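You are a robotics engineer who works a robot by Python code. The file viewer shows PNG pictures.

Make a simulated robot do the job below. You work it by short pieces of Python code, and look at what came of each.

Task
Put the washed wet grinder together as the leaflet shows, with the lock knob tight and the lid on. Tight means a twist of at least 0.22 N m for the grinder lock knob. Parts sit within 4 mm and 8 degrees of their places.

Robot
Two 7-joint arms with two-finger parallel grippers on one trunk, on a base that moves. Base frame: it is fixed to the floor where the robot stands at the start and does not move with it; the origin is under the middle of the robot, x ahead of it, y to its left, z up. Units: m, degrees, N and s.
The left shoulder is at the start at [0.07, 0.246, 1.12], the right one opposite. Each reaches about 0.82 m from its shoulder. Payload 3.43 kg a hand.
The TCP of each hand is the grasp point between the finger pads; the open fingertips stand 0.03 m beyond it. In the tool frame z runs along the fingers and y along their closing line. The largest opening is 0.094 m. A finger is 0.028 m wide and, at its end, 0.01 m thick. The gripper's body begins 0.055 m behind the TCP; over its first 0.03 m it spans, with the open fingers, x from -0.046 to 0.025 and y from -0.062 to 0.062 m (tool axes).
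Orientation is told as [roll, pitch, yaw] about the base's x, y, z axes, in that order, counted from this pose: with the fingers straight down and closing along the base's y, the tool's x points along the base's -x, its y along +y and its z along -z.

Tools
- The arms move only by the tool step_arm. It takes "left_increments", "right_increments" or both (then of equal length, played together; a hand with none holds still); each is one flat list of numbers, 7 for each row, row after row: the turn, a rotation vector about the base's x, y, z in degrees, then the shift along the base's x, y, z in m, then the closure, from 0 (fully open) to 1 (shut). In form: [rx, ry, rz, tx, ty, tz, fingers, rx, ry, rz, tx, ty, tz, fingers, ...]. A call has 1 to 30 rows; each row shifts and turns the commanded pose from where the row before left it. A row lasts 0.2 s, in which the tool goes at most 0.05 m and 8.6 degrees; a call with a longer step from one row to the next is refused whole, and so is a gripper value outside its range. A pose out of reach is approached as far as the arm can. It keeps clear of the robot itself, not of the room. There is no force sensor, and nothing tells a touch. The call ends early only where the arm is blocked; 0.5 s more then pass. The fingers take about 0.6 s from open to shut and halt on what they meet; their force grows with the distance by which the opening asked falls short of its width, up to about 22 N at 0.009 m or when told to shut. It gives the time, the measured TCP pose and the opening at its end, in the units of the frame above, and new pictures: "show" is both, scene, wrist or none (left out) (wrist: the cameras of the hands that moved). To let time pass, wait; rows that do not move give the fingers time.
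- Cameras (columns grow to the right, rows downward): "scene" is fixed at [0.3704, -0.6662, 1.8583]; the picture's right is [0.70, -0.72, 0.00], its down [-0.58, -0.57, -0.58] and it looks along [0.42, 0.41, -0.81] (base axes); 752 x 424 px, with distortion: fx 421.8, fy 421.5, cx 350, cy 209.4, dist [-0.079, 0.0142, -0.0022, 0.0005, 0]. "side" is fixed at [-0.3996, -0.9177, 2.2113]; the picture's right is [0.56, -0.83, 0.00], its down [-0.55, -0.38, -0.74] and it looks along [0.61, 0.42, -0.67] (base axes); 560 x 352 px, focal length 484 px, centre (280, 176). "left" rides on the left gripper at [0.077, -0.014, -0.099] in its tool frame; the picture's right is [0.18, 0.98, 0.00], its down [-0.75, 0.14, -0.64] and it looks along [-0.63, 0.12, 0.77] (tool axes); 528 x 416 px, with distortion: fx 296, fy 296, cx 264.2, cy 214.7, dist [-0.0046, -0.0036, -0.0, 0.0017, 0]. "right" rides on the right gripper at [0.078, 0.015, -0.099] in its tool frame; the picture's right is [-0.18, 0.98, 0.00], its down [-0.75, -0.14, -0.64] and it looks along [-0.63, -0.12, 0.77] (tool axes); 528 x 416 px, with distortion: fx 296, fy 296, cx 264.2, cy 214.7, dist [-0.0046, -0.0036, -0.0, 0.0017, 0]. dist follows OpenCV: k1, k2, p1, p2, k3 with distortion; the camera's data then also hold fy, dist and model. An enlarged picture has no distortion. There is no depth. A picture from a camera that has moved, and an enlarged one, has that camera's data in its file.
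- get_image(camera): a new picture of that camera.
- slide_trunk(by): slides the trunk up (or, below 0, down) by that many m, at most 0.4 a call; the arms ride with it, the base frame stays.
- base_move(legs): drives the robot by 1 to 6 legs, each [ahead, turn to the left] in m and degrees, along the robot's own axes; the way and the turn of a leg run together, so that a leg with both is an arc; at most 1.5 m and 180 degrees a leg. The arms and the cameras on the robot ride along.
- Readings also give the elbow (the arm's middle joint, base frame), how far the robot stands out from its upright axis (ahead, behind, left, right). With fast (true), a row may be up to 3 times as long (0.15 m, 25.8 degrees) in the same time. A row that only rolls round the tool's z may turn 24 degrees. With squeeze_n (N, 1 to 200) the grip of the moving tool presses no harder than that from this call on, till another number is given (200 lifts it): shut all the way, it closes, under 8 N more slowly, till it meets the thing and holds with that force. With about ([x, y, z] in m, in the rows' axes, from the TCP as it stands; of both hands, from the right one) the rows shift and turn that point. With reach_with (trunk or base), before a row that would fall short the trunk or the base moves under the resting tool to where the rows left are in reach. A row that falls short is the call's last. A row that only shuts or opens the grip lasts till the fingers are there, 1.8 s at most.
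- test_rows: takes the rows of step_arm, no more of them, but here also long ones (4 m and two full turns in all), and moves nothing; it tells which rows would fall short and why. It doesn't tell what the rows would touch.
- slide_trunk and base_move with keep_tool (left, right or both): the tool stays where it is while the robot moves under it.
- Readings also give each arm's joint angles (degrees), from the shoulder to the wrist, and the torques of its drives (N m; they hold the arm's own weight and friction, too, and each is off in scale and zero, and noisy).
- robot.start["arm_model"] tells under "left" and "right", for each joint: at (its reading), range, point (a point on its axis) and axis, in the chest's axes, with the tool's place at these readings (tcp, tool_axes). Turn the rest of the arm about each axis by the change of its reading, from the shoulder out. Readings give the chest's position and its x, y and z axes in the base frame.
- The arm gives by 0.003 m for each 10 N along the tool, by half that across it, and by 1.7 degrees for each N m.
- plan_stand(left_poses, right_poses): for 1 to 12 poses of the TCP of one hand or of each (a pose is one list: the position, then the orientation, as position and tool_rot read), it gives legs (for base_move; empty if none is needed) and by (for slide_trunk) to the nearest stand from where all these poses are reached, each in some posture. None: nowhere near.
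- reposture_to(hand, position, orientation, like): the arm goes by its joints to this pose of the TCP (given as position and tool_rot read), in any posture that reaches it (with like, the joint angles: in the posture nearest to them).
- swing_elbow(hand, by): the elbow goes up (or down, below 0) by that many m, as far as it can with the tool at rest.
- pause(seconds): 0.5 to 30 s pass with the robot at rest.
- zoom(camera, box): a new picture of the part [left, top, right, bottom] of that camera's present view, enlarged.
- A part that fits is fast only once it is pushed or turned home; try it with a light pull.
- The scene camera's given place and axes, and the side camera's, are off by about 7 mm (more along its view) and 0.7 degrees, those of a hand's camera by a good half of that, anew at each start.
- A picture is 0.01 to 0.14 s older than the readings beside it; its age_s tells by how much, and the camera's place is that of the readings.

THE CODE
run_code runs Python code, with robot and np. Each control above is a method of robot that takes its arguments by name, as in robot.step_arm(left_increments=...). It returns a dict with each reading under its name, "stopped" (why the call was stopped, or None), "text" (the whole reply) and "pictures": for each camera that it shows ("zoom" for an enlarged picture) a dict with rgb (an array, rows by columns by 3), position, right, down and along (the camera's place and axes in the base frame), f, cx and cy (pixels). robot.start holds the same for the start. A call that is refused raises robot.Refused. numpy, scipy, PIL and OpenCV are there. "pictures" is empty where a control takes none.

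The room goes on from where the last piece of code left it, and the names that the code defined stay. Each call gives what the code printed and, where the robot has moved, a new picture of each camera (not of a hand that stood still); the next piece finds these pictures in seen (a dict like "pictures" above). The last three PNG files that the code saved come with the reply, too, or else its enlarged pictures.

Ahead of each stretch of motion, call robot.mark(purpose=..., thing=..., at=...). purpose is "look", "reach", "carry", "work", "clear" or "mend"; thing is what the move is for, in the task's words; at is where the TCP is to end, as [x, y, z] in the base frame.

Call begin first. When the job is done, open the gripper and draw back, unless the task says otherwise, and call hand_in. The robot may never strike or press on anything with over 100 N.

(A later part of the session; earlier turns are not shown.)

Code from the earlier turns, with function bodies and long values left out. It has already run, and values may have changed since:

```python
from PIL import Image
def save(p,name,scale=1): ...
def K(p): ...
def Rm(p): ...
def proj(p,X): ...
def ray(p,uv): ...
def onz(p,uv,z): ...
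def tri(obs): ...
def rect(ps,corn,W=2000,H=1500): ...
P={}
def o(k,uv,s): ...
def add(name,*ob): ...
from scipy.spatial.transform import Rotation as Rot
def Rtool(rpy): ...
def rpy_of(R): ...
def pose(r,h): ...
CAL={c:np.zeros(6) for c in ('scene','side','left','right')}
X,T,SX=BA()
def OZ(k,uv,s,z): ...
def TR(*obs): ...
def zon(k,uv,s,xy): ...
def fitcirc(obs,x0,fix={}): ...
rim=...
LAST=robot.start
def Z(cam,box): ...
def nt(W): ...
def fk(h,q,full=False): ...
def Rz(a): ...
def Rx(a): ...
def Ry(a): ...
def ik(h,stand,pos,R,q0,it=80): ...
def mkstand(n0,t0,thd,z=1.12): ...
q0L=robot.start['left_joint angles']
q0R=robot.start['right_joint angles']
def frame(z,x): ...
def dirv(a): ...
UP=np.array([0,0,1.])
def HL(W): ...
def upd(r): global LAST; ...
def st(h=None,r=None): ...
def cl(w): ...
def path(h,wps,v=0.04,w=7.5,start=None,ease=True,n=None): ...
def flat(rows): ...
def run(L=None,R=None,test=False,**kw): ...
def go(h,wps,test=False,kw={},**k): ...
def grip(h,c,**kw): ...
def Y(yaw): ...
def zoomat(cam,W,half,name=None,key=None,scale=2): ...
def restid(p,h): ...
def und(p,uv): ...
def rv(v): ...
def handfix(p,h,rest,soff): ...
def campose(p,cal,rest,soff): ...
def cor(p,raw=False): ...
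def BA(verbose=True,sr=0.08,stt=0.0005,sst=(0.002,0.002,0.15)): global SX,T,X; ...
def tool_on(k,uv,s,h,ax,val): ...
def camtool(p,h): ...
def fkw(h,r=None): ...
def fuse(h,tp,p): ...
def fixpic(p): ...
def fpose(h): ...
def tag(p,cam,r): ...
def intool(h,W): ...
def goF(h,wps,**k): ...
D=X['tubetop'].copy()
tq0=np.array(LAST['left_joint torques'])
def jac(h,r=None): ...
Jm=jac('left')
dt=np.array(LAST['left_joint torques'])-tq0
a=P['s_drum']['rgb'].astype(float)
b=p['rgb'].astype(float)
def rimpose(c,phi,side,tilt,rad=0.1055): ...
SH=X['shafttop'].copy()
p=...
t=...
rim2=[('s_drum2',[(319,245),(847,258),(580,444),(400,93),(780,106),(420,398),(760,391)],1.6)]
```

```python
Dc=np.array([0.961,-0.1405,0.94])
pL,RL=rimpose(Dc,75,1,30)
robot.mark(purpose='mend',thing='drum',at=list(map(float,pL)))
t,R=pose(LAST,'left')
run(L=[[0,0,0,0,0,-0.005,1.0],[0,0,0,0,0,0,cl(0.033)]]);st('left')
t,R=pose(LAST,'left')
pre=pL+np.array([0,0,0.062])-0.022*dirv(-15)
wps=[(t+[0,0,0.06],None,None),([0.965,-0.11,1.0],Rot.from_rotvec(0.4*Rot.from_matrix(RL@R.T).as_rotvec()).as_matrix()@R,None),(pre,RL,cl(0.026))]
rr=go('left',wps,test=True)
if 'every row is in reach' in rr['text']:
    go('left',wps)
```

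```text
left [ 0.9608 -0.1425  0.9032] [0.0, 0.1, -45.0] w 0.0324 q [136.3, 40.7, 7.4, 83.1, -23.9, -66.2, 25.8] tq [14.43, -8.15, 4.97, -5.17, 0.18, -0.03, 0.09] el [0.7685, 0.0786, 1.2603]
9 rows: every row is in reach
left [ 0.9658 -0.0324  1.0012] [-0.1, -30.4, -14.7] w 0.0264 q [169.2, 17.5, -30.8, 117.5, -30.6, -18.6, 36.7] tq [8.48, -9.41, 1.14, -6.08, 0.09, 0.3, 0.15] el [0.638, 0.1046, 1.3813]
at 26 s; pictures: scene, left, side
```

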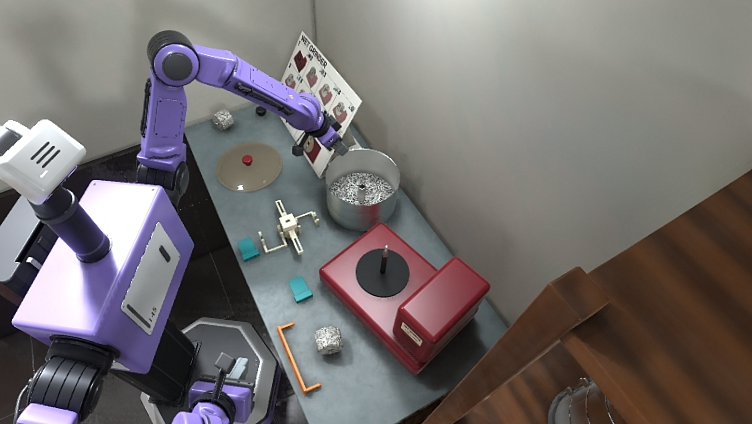

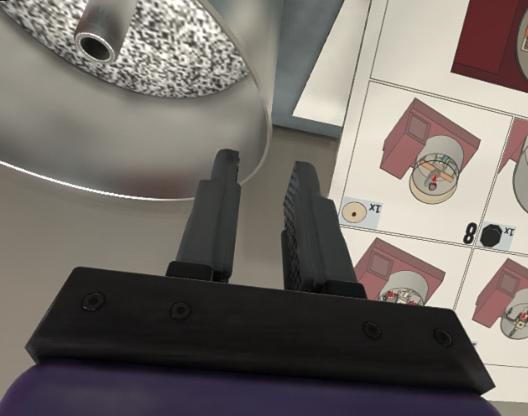

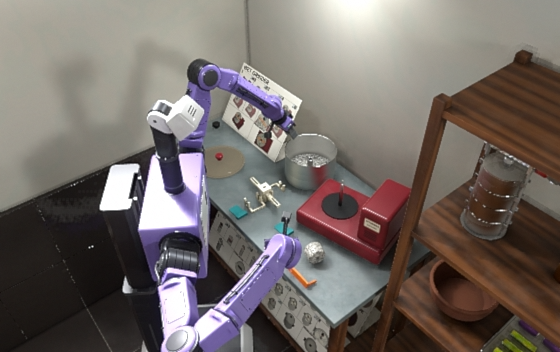

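```python
robot.mark(purpose='reach',thing='drum',at=list(map(float,rimpose(Dc,75,-1,40)[0])))
STAND=3
r=upd(robot.base_move(legs=[[0,27.3]],keep_tool='left'));print(r['text'])
P['s_drum3']=Z('scene',[285,143,445,238]);save(P['s_drum3'],'a.png',1.6)
```

```text
clock: 30.7
left_position: [0.9666, -0.03, 1.0025]
left_tool_rot: [0.0, -30.1, -14.4]
left_width: 0.0264
left_joint angles: [144.8, 5.6, 6.3, 91.5, -21.9, -30.7, 40.8]
left_joint torques: [15.27, -2.12, 1.15, -6.9, -0.01, 0.41, 0.06]
left_elbow: [0.6258, 0.143, 1.3391]
right_position: [0.5384, -0.3024, 1.0997]
right_tool_rot: [0.0, 45.1, -114.1]
right_width: 0.0
right_joint angles: [157.1, 80.2, 42.6, 130.6, -16.9, -77.5, 154.7]
right_joint torques: [7.78, -6.3, 6.79, -2.72, 0.6, 0.56, -0.04]
right_elbow: [0.1691, -0.5321, 1.1759]
trunk travel left (down, up): [-0.7, 0.14]
robot x, y, heading: [0.2806, 0.0035, -23.9]
stands out: [0.671, 0.272, 0.325, 0.6]
chest position: [0.2792, -0.0002, 1.1202]
chest axes: [[0.9132, -0.4074, -0.0001], [0.4074, 0.9132, 0.0], [0.0001, -0.0001, 1.0]]
at 31 s; pictures: scene, right, side, a.png
```

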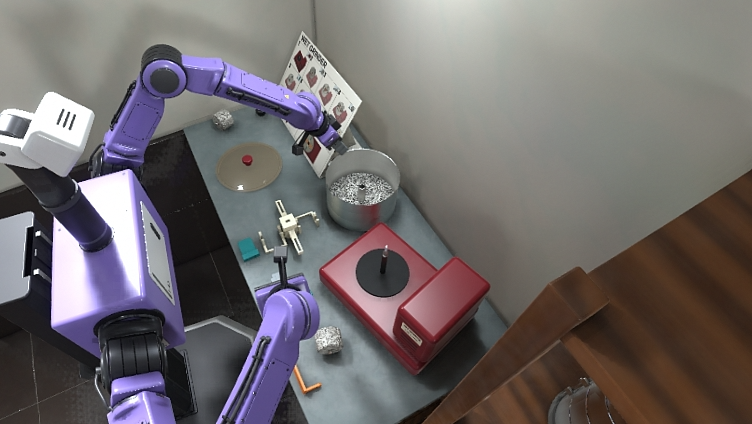

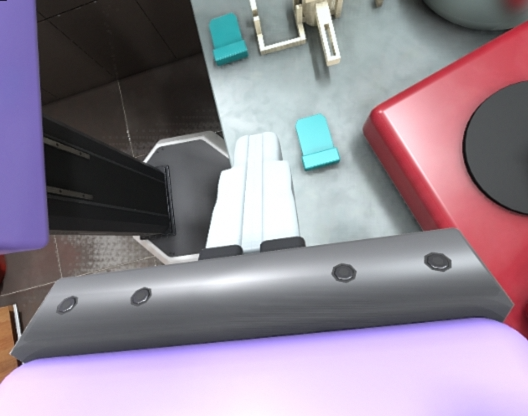

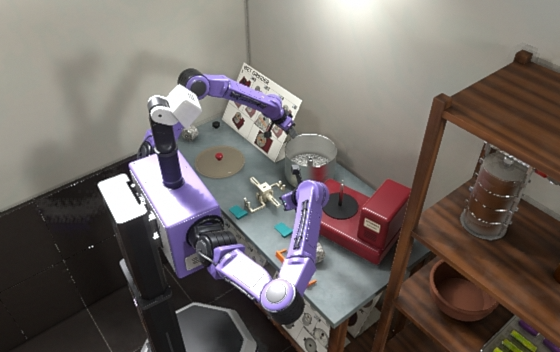

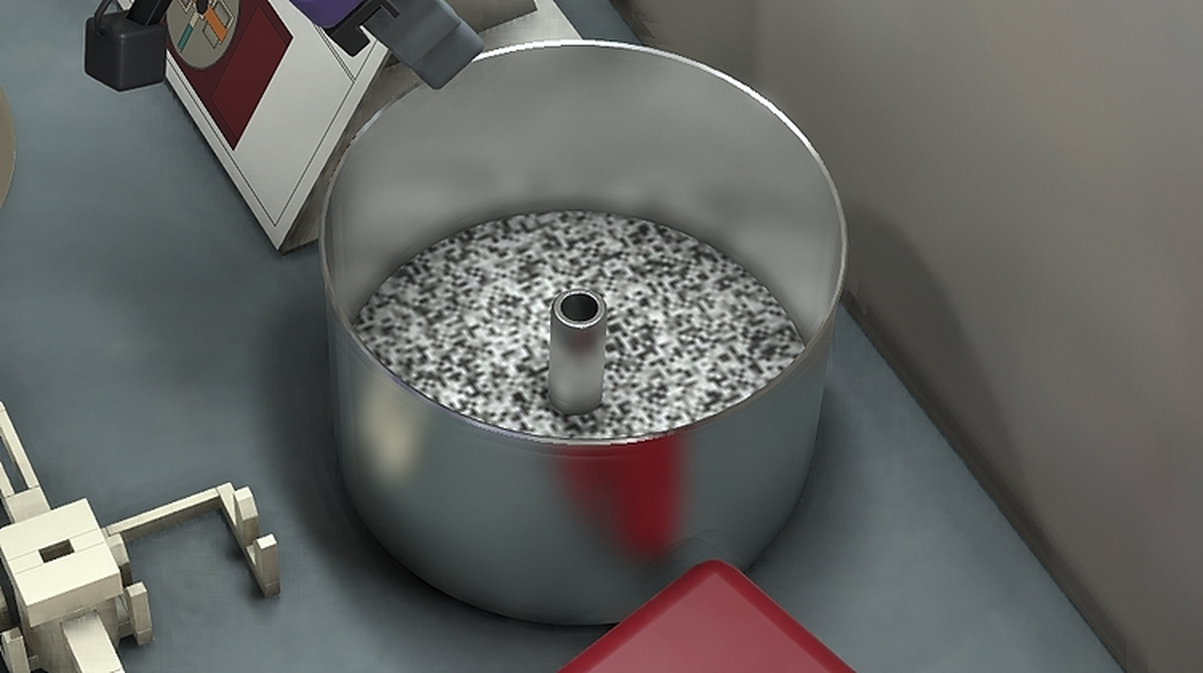

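```python
tb=OZ('s_drum3',(579,306.5),1.6,X['tubetop'][2]);print(tb,OZ('s_drum',(578,311),1.6,X['tubetop'][2]),X['tubetop'])
Dc=np.array([tb[0],tb[1],0.938])
pL,RL=rimpose(Dc,75,1,30);pR,RR=rimpose(Dc,75,-1,40)
preR=pR+np.array([0,0,0.062])-0.025*dirv(-15)
t,R=pose(LAST,'right')
mid=Rot.from_rotvec(0.75*Rot.from_matrix(RR@R.T).as_rotvec()).as_matrix()@R
wps=[([0.80,-0.235,1.085],mid,cl(0.026)),(preR,RR,None)]
rr=go('right',wps,test=True)
if 'every row is in reach' in rr['text']:
    go('right',wps)
    zoomat('right',pR,120,'a.png','r9_rim');zoomat('left',pL,120,'b.png','l9_rim')
```

```text
[ 0.9608 -0.1403  0.9031] [ 0.9588 -0.1417  0.9031] [ 0.9587 -0.142   0.9031]
18 rows: every row is in reach
right [ 0.9101 -0.2353  1.0005] [0.0, -40.2, -15.0] w 0.0264 q [116.4, -0.4, 54.4, 67.7, -73.1, -54.6, 78.4] tq [18.28, 3.55, 6.06, -5.21, -0.23, 0.09, -0.04] el [0.4943, -0.337, 1.2367]
at 35 s; pictures: scene, right, side, a.png, b.png
```

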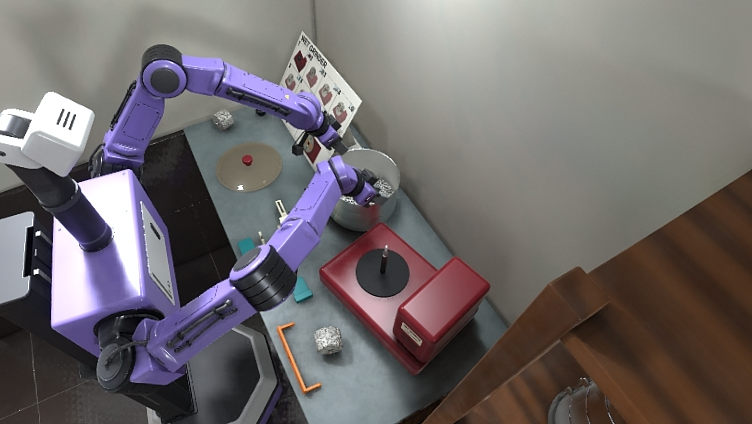

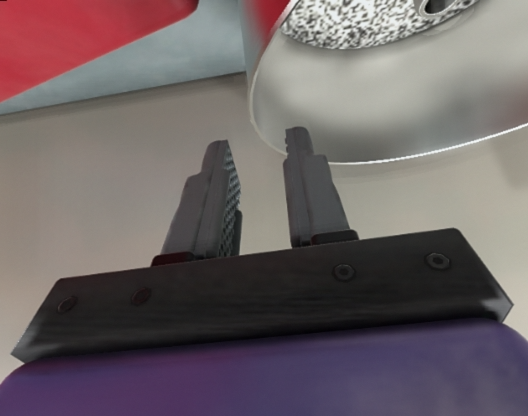

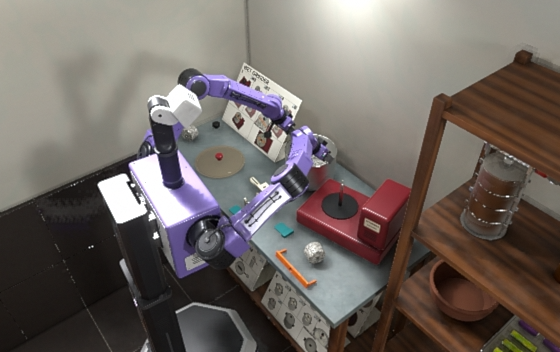

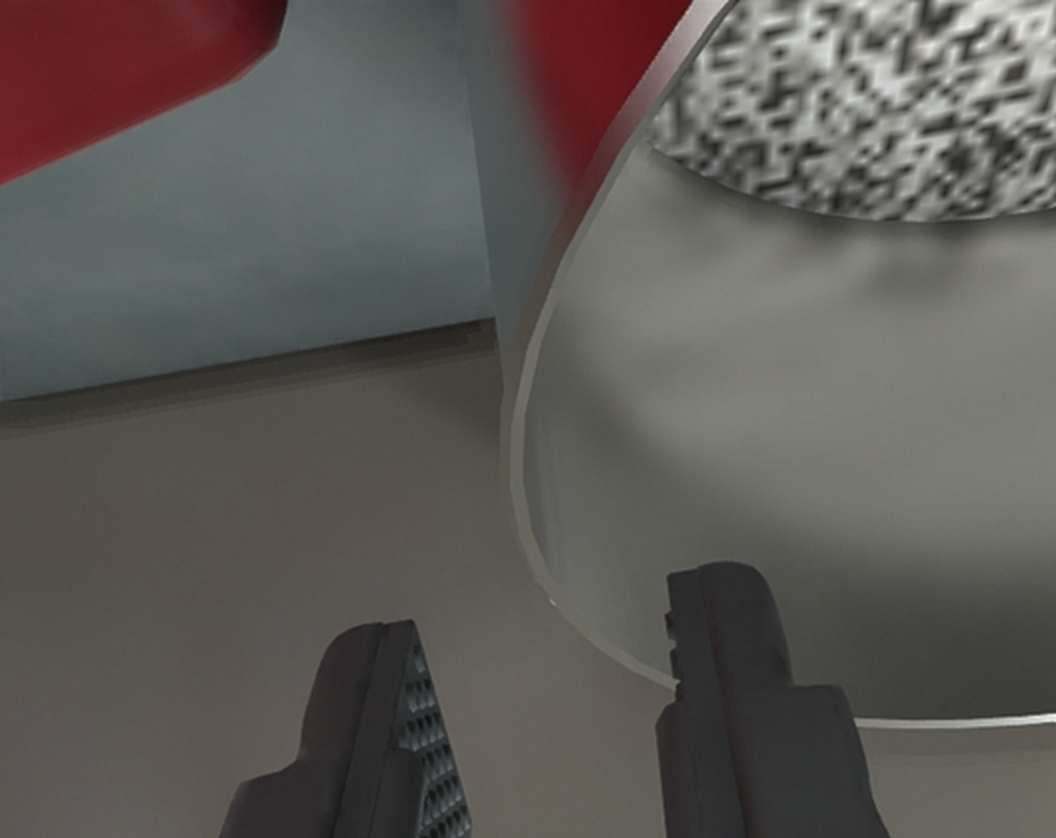

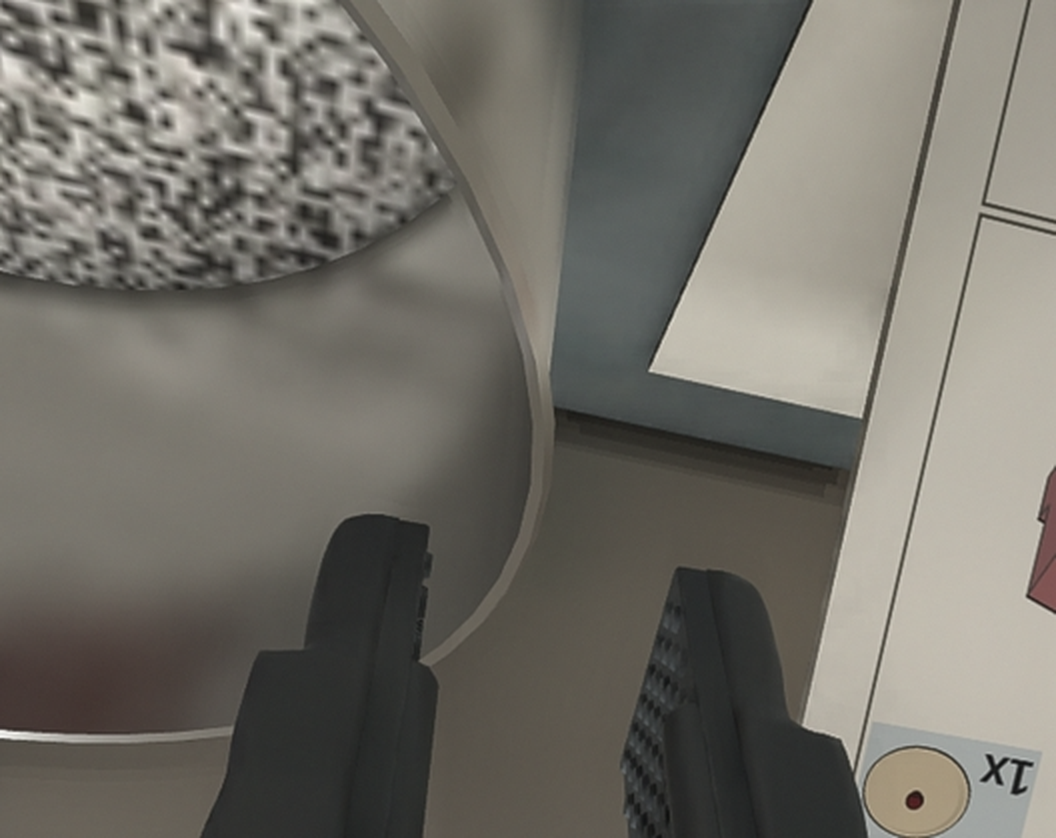

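```python
for k,uvs in [('r9_rim',[(511,450),(524,450),(501,450),(545,310),(556,310),(600,170),(553,600),(1000,722)]),('l9_rim',[(531,430),(545,430),(554,430),(440,160),(456,150),(500,590),(100,738)])]:
    for uv in uvs:
        W=OZ(k,uv,2,0.952);d=W-Dc;print(k,uv,round(np.hypot(d[0],d[1])*1000,1),round(np.degrees(np.arctan2(d[1],d[0]))))
print(fitcirc([('r9_rim',[(517,450),(550,310),(612,165),(553,600),(1000,722)],2),('l9_rim',[(538,430),(448,155),(500,590),(100,738)],2)],[.96,-.14,.952,.108]))
```

```text
r9_rim (511, 450) 107.6 -114
r9_rim (524, 450) 106.2 -114
r9_rim (501, 450) 108.7 -114
r9_rim (545, 310) 106.2 -126
r9_rim (556, 310) 105.1 -126
r9_rim (600, 170) 106.5 -135
r9_rim (553, 600) 109.8 -94
r9_rim (1000, 722) 114.4 -31
l9_rim (531, 430) 105.4 84
l9_rim (545, 430) 107.0 84
l9_rim (554, 430) 108.1 84
l9_rim (440, 160) 104.3 106
l9_rim (456, 150) 106.2 106
l9_rim (500, 590) 107.7 64
l9_rim (100, 738) 110.8 5
(array([ 0.9601, -0.1407,  0.9547,  0.1067]), np.float64(0.0011414575731738263))
at 35 s; pictures: none, as the robot has not moved
```

```python
Dc=np.array([0.9604,-0.1405,0.938])
pL,RL=rimpose(Dc,75,1,30,0.105);pR,RR=rimpose(Dc,75,-1,40,0.1047)
Lr=path('left',[(pL,RL,None)],start=fpose('left'),n=5);Rr=path('right',[(pR,RR,None)],start=fpose('right'),n=5)
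run(Lr,Rr);st()
run([[0]*6+[1.]],[[0]*6+[1.]]);st()
G0={h:fpose(h) for h in('left','right')};TQ0={h:np.array(LAST[h+'_joint torques']) for h in G0}
def wrench(h,tq0):
    Jm=jac(h);dt=np.array(LAST[h+'_joint torques'])-tq0;return np.linalg.lstsq(Jm[:,:3],dt,rcond=None)[0],dt@Jm[:,2]/(Jm[:,2]@Jm[:,2])
box=[170,60,400,290]
P['l10']=Z('left',box);P['r10']=Z('right',[140,60,370,290]);P['s10']=Z('scene',[285,143,445,238])
robot.mark(purpose='carry',thing='drum',at=list(map(float,rimpose([SH[0],SH[1],1.02],42,1,30)[0])))
up=[[0,0,0,0,0,dz,1.] for dz in (0.003,0.005,0.006,0.006)]
run(up,up);st()
for h in G0: print(h,fpose(h)[0]-G0[h][0],wrench(h,TQ0[h]))
P['l11']=Z('left',box);P['r11']=Z('right',[140,60,370,290]);P['s11']=Z('scene',[285,143,445,238])
def ana(a,b,name,s=2):
    a=P[a]['rgb'].astype(float).mean(2);b=P[b]['rgb'].astype(float).mean(2)
    im=Image.fromarray(np.stack([a,b,b],2).astype(np.uint8));im.resize((int(im.width*s),int(im.height*s)),Image.LANCZOS).save(name)
ana('l10','l11','a.png');ana('r10','r11','b.png');save(P['s11'],'c.png',1.6)
```

```text
left [ 0.9889 -0.0411  0.938 ] [0.1, -30.0, -14.9] w 0.0264 q [133.4, 3.8, 5.1, 84.8, -23.4, -24.6, 39.6] tq [16.89, -2.08, 0.75, -6.69, 0.03, 0.41, 0.08] el [0.6586, 0.1163, 1.2996]
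right [ 0.9329 -0.24    0.9368] [0.0, -40.0, -15.0] w 0.0264 q [106.9, -4.9, 51.8, 57.6, -77.0, -49.8, 75.7] tq [18.49, 2.4, 4.98, -4.67, -0.34, 0.26, 0.04] el [0.5177, -0.3216, 1.1882]
left [ 0.9893 -0.0388  0.9368] [-0.2, -30.1, -14.1] w 0.0091 q [133.4, 3.5, 4.8, 84.8, -23.1, -24.7, 40.2] tq [17.37, -2.65, 3.29, -5.77, -0.06, 0.5, -0.44] el [0.6615, 0.1197, 1.2995]
right [ 0.9328 -0.2405  0.9366] [0.1, -40.0, -16.0] w 0.0116 q [106.9, -5.1, 51.7, 57.3, -76.7, -50.3, 76.5] tq [18.74, 0.45, 5.41, -4.68, -0.39, 0.42, -0.53] el [0.5164, -0.325, 1.1885]
left [ 0.9909 -0.0392  0.9545] [-0.3, -29.8, -14.6] w 0.0086 q [136.3, 4.8, 5.8, 85.2, -22.0, -27.8, 39.3] tq [25.15, -3.18, 2.54, -10.88, -0.56, 1.07, -0.39] el [0.6533, 0.125, 1.3044]
right [ 0.9343 -0.242   0.9547] [0.3, -39.7, -15.9] w 0.0096 q [108.8, -3.9, 53.9, 58.4, -75.2, -52.7, 75.7] tq [26.62, 1.96, 8.88, -7.71, -1.23, 0.57, -0.47] el [0.5136, -0.3278, 1.195]
left [ 0.0018 -0.0003  0.0167] (array([ 1.1495,  1.282 , 12.9668]), np.float64(13.171568452207309))
right [ 0.0009 -0.0009  0.0176] (array([-3.4843, -0.044 , 13.7703]), np.float64(12.63756478731493))
at 39 s; pictures: scene, right, left, side, a.png, b.png, c.png
```

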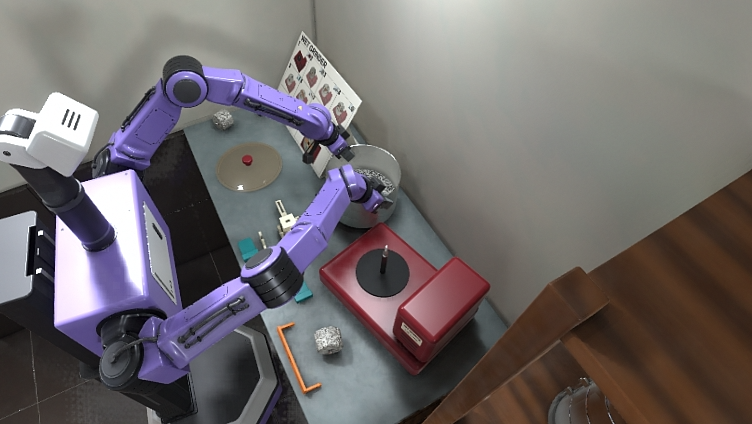

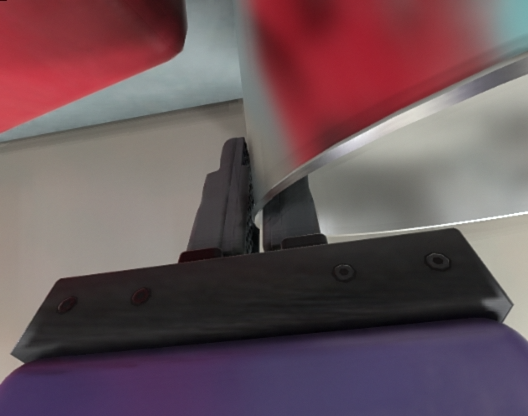

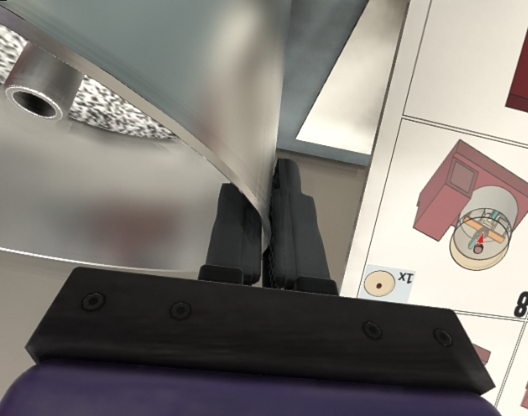

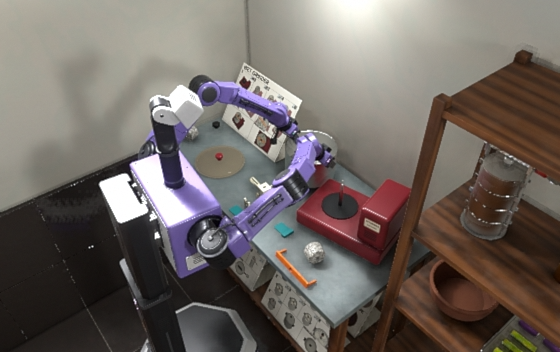

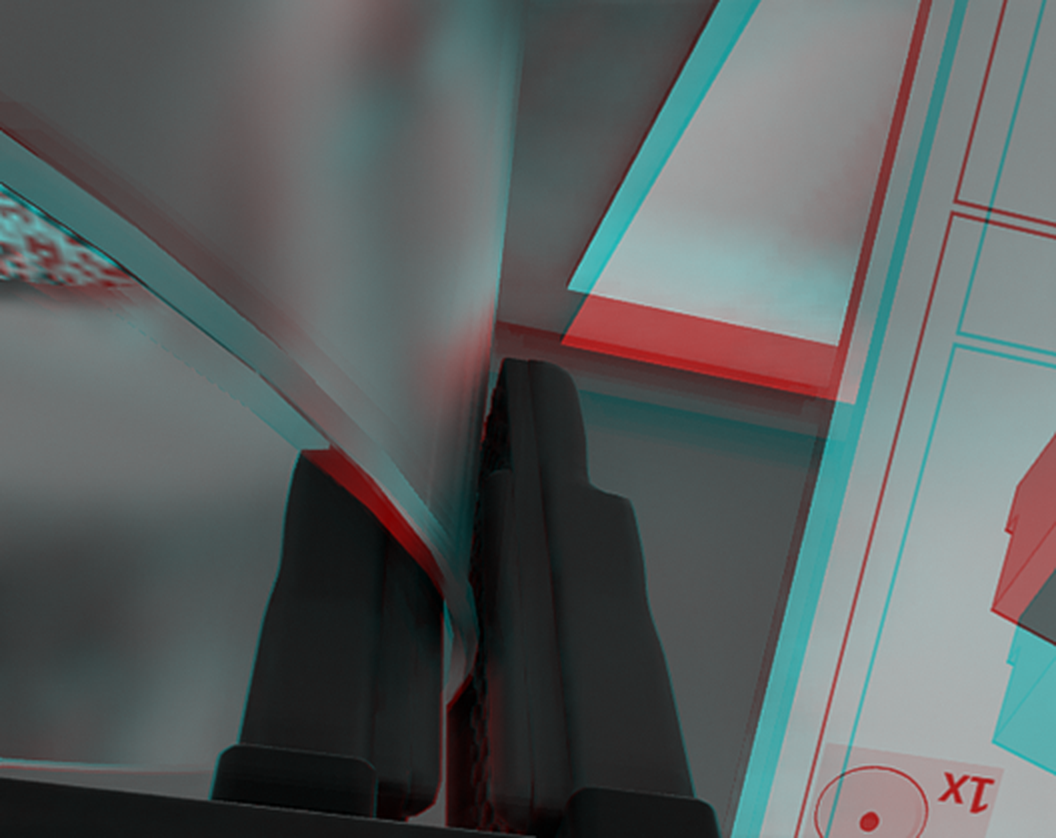

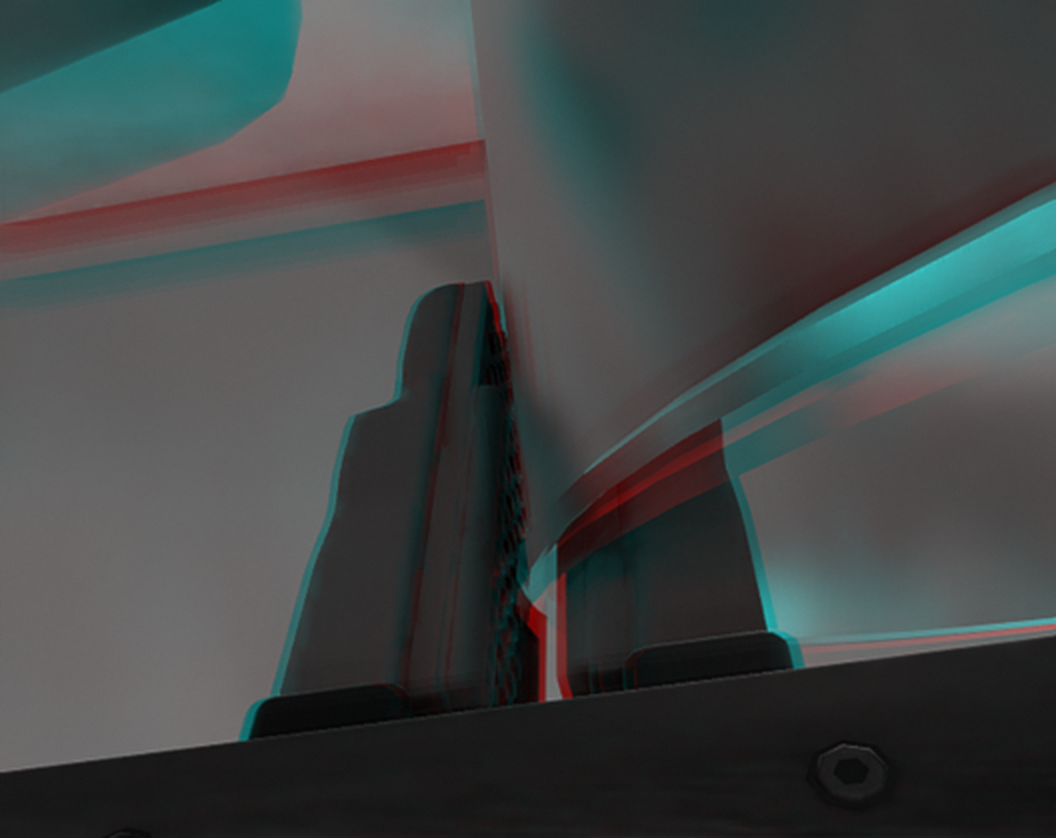

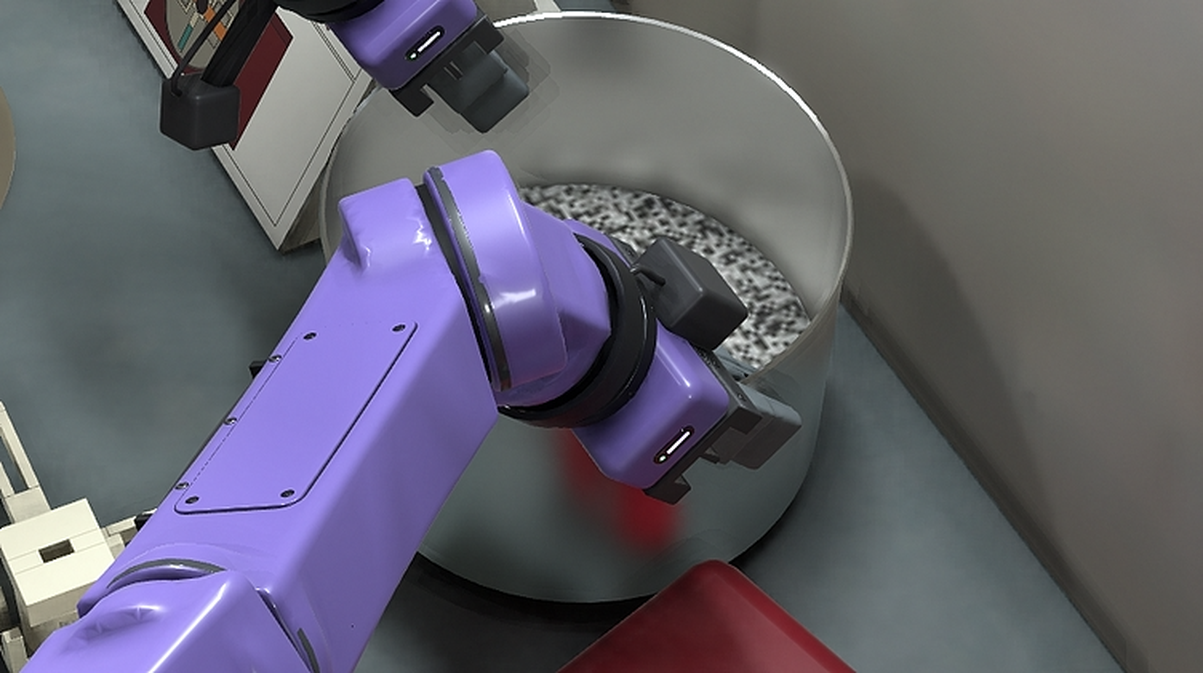

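```python
upd(robot.pause(seconds=1.0));st()
P['l12']=Z('left',box);P['r12']=Z('right',[140,60,370,290])
ana('l11','l12','a.png');ana('r11','r12','b.png')
P['l12t']=Z('left',[0,50,110,140]);save(P['l12t'],'c.png',2)
```

```text
left [ 0.991  -0.0394  0.9544] [-0.2, -29.8, -14.7] w 0.0089 q [136.3, 4.7, 5.8, 85.2, -22.1, -27.8, 39.3] tq [24.35, -2.67, 2.48, -11.1, -0.43, 1.1, -0.31] el [0.6532, 0.1222, 1.307]
right [ 0.9346 -0.2422  0.9548] [0.2, -39.7, -15.9] w 0.0096 q [108.8, -3.9, 53.9, 58.4, -75.3, -52.7, 75.7] tq [26.34, 2.19, 8.82, -7.73, -1.31, 0.73, -0.41] el [0.5136, -0.3278, 1.195]
at 40 s; pictures: scene, side, a.png, b.png, c.png
```

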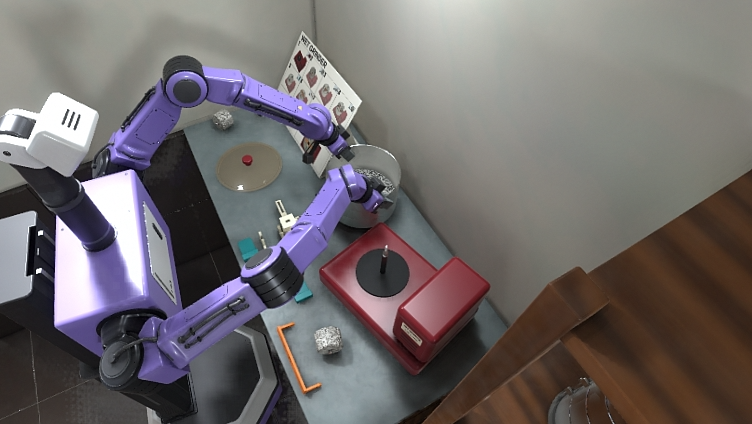

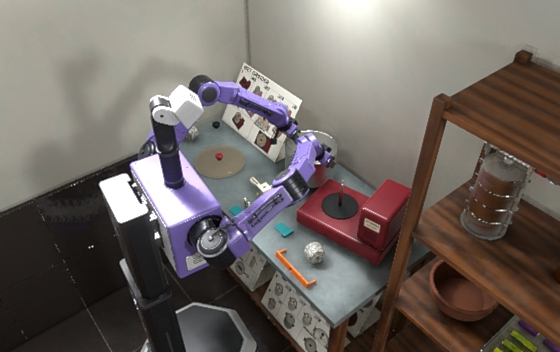

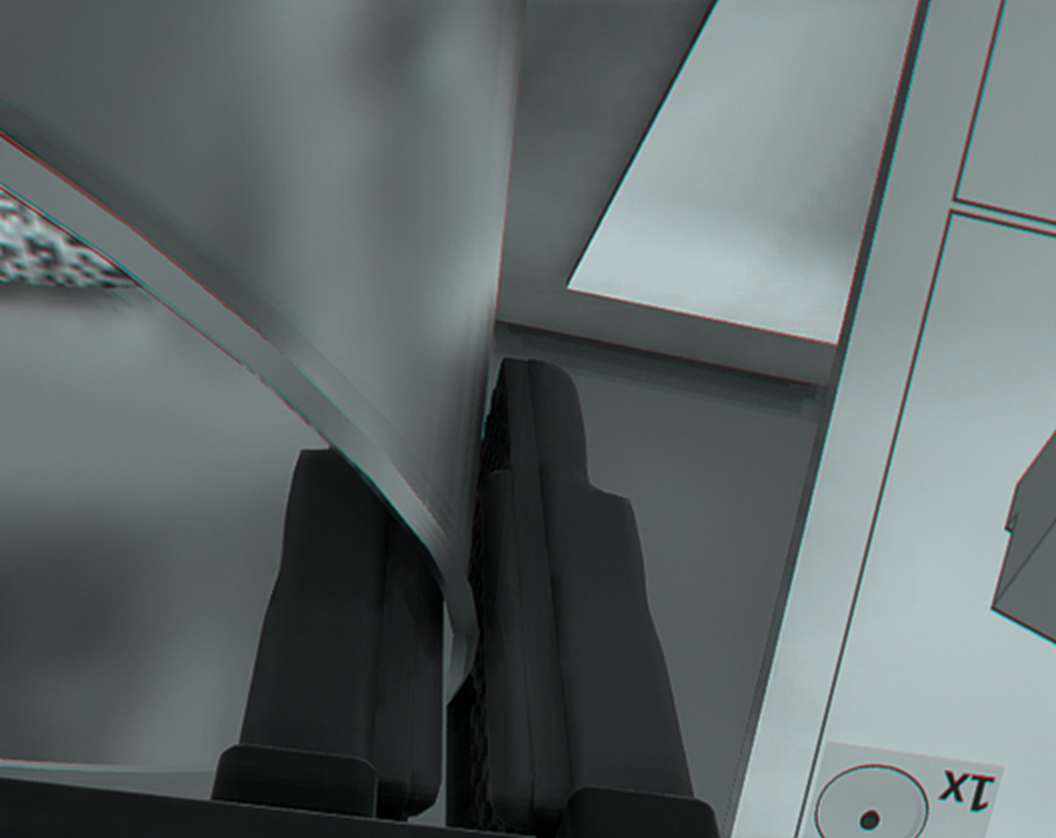

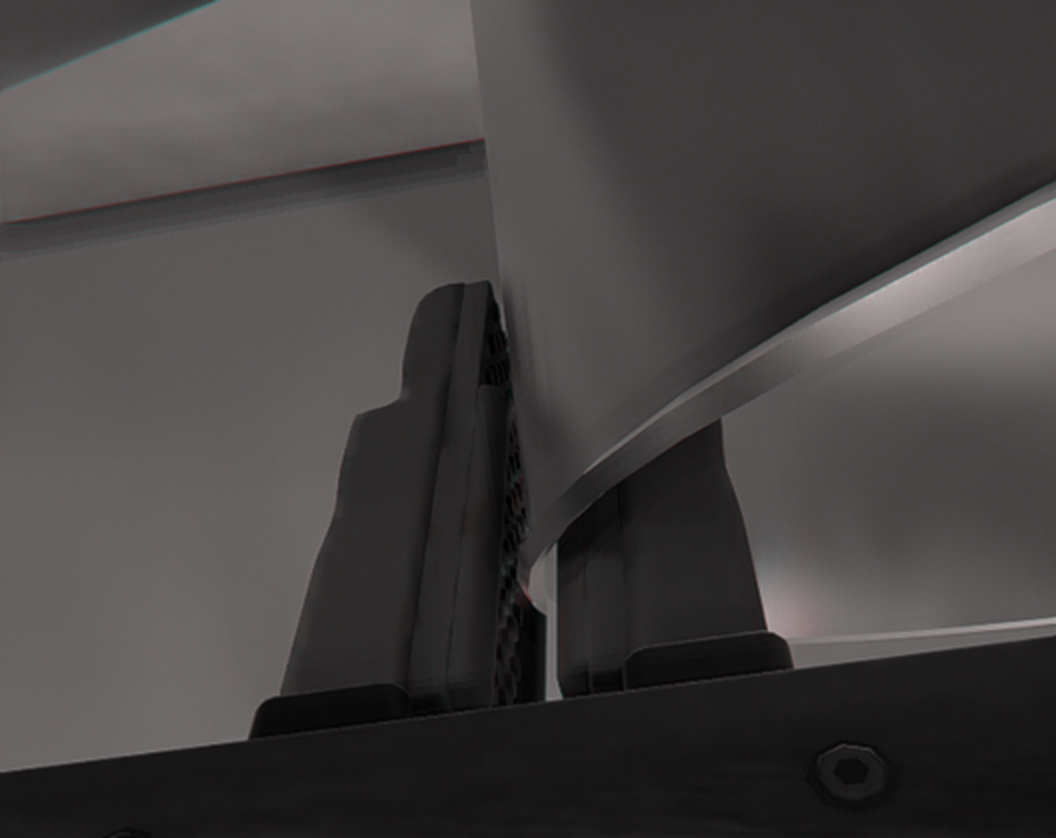

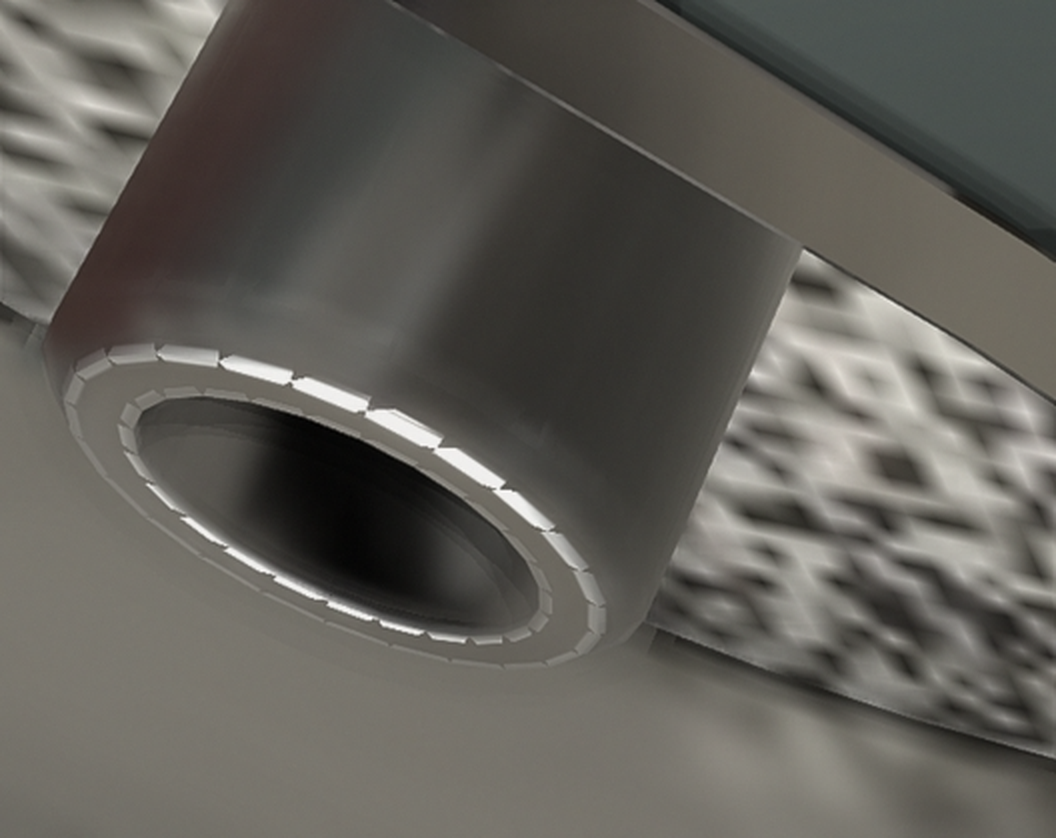

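```python
def both(cs,ths,c0,g=1.0):
    out={}
    for h in('left','right'):
        p0=fpose(h)[0];Pp=[np.array(c)+Rz(a)@(p0-c0) for c,a in zip(cs,ths)]
        out[h]=[[0,0,ths[i+1]-ths[i]]+list(Pp[i+1]-Pp[i])+[g] for i in range(len(cs)-1)]
    return out['left'],out['right']
def ss(u): u=np.clip(u,0,1);return u*u*(3-2*u)
fl,fr=fpose('left')[0],fpose('right')[0]
c0=Dc+((fl-G0['left'][0])+(fr-G0['right'][0]))/2;print(c0)
# tube top from the left camera, for a cross-check
print([OZ('l12t',(336,516),2,z) for z in(.917,.918,.919,.92)])
N=28;u=np.arange(N+1)/N
hz=ss(u/0.62);hx=ss((u-0.22)/0.78)
cs=[c0+np.r_[(SH[:2]-c0[:2])*a,0.214*b] for a,b in zip(hx,hz)];ths=-33*hx
for c in cs[::2]: print(round(np.linalg.norm(c[:2]-SH[:2])-0.108,3),round(c[2]-c0[2]+0.833,3),end=' | ')
Lr,Rr=both(cs,ths,c0)
rr=run(Lr,Rr,test=True)
```

```text
[ 0.9619 -0.1413  0.9551]
[array([ 0.9644, -0.1429,  0.917 ]), array([ 0.9633, -0.1414,  0.918 ]), array([ 0.9621, -0.14  ,  0.919 ]), array([ 0.961 , -0.1385,  0.92  ])]
0.179 0.833 | 0.179 0.841 | 0.179 0.862 | 0.179 0.892 | 0.173 0.927 | 0.156 0.964 | 0.129 0.998 | 0.095 1.026 | 0.057 1.043 | 0.017 1.047 | -0.021 1.047 | -0.055 1.047 | -0.083 1.047 | -0.101 1.047 | -0.108 1.047 | 28 rows: every row is in reach
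at 40 s; pictures: scene, side
```

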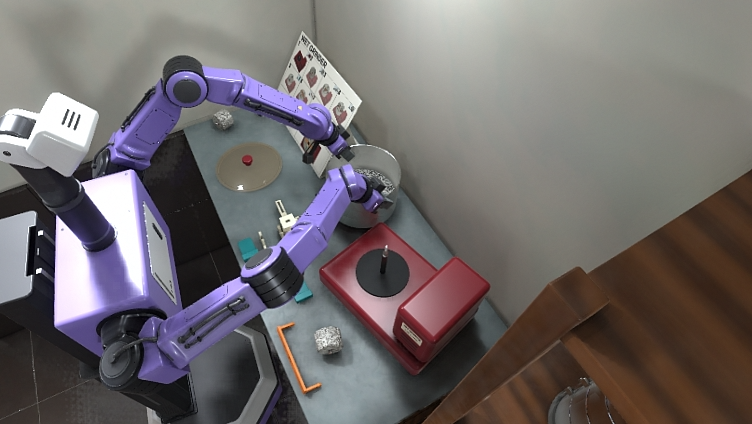

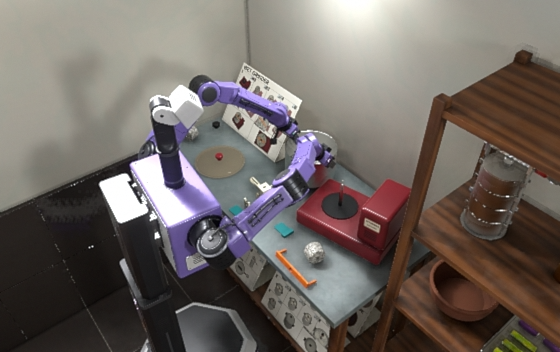

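```python
run(Lr,Rr);st()
P['l13']=Z('left',box);P['l13t']=Z('left',[0,50,110,140]);save(P['l13t'],'a.png',2)
zoomat('scene',[SH[0],SH[1],1.11],95,'b.png','s13',1.6)
zoomat('side',[SH[0],SH[1],1.09],70,'c.png','d13',2)
print(fpose('left')[0],fpose('right')[0])
```

```text
left [ 0.8727 -0.3072  1.1698] [0.1, -29.7, -48.0] w 0.0087 q [133.5, -12.3, 33.9, 42.0, -0.3, -73.9, 29.2] tq [25.42, 5.07, 3.5, -11.93, 0.19, 1.3, -0.34] el [0.6108, 0.0366, 1.2931]
right [ 0.7165 -0.4469  1.1688] [-0.3, -39.8, -47.9] w 0.0096 q [151.6, 34.1, 45.5, 99.9, -58.2, -84.0, 100.2] tq [18.14, -2.08, 10.48, -8.98, -1.69, 0.04, -0.45] el [0.3101, -0.4417, 1.3305]
[ 0.8729 -0.3065  1.1697] [ 0.7163 -0.4468  1.1689]
at 47 s; pictures: scene, right, left, side, a.png, b.png, c.png
```

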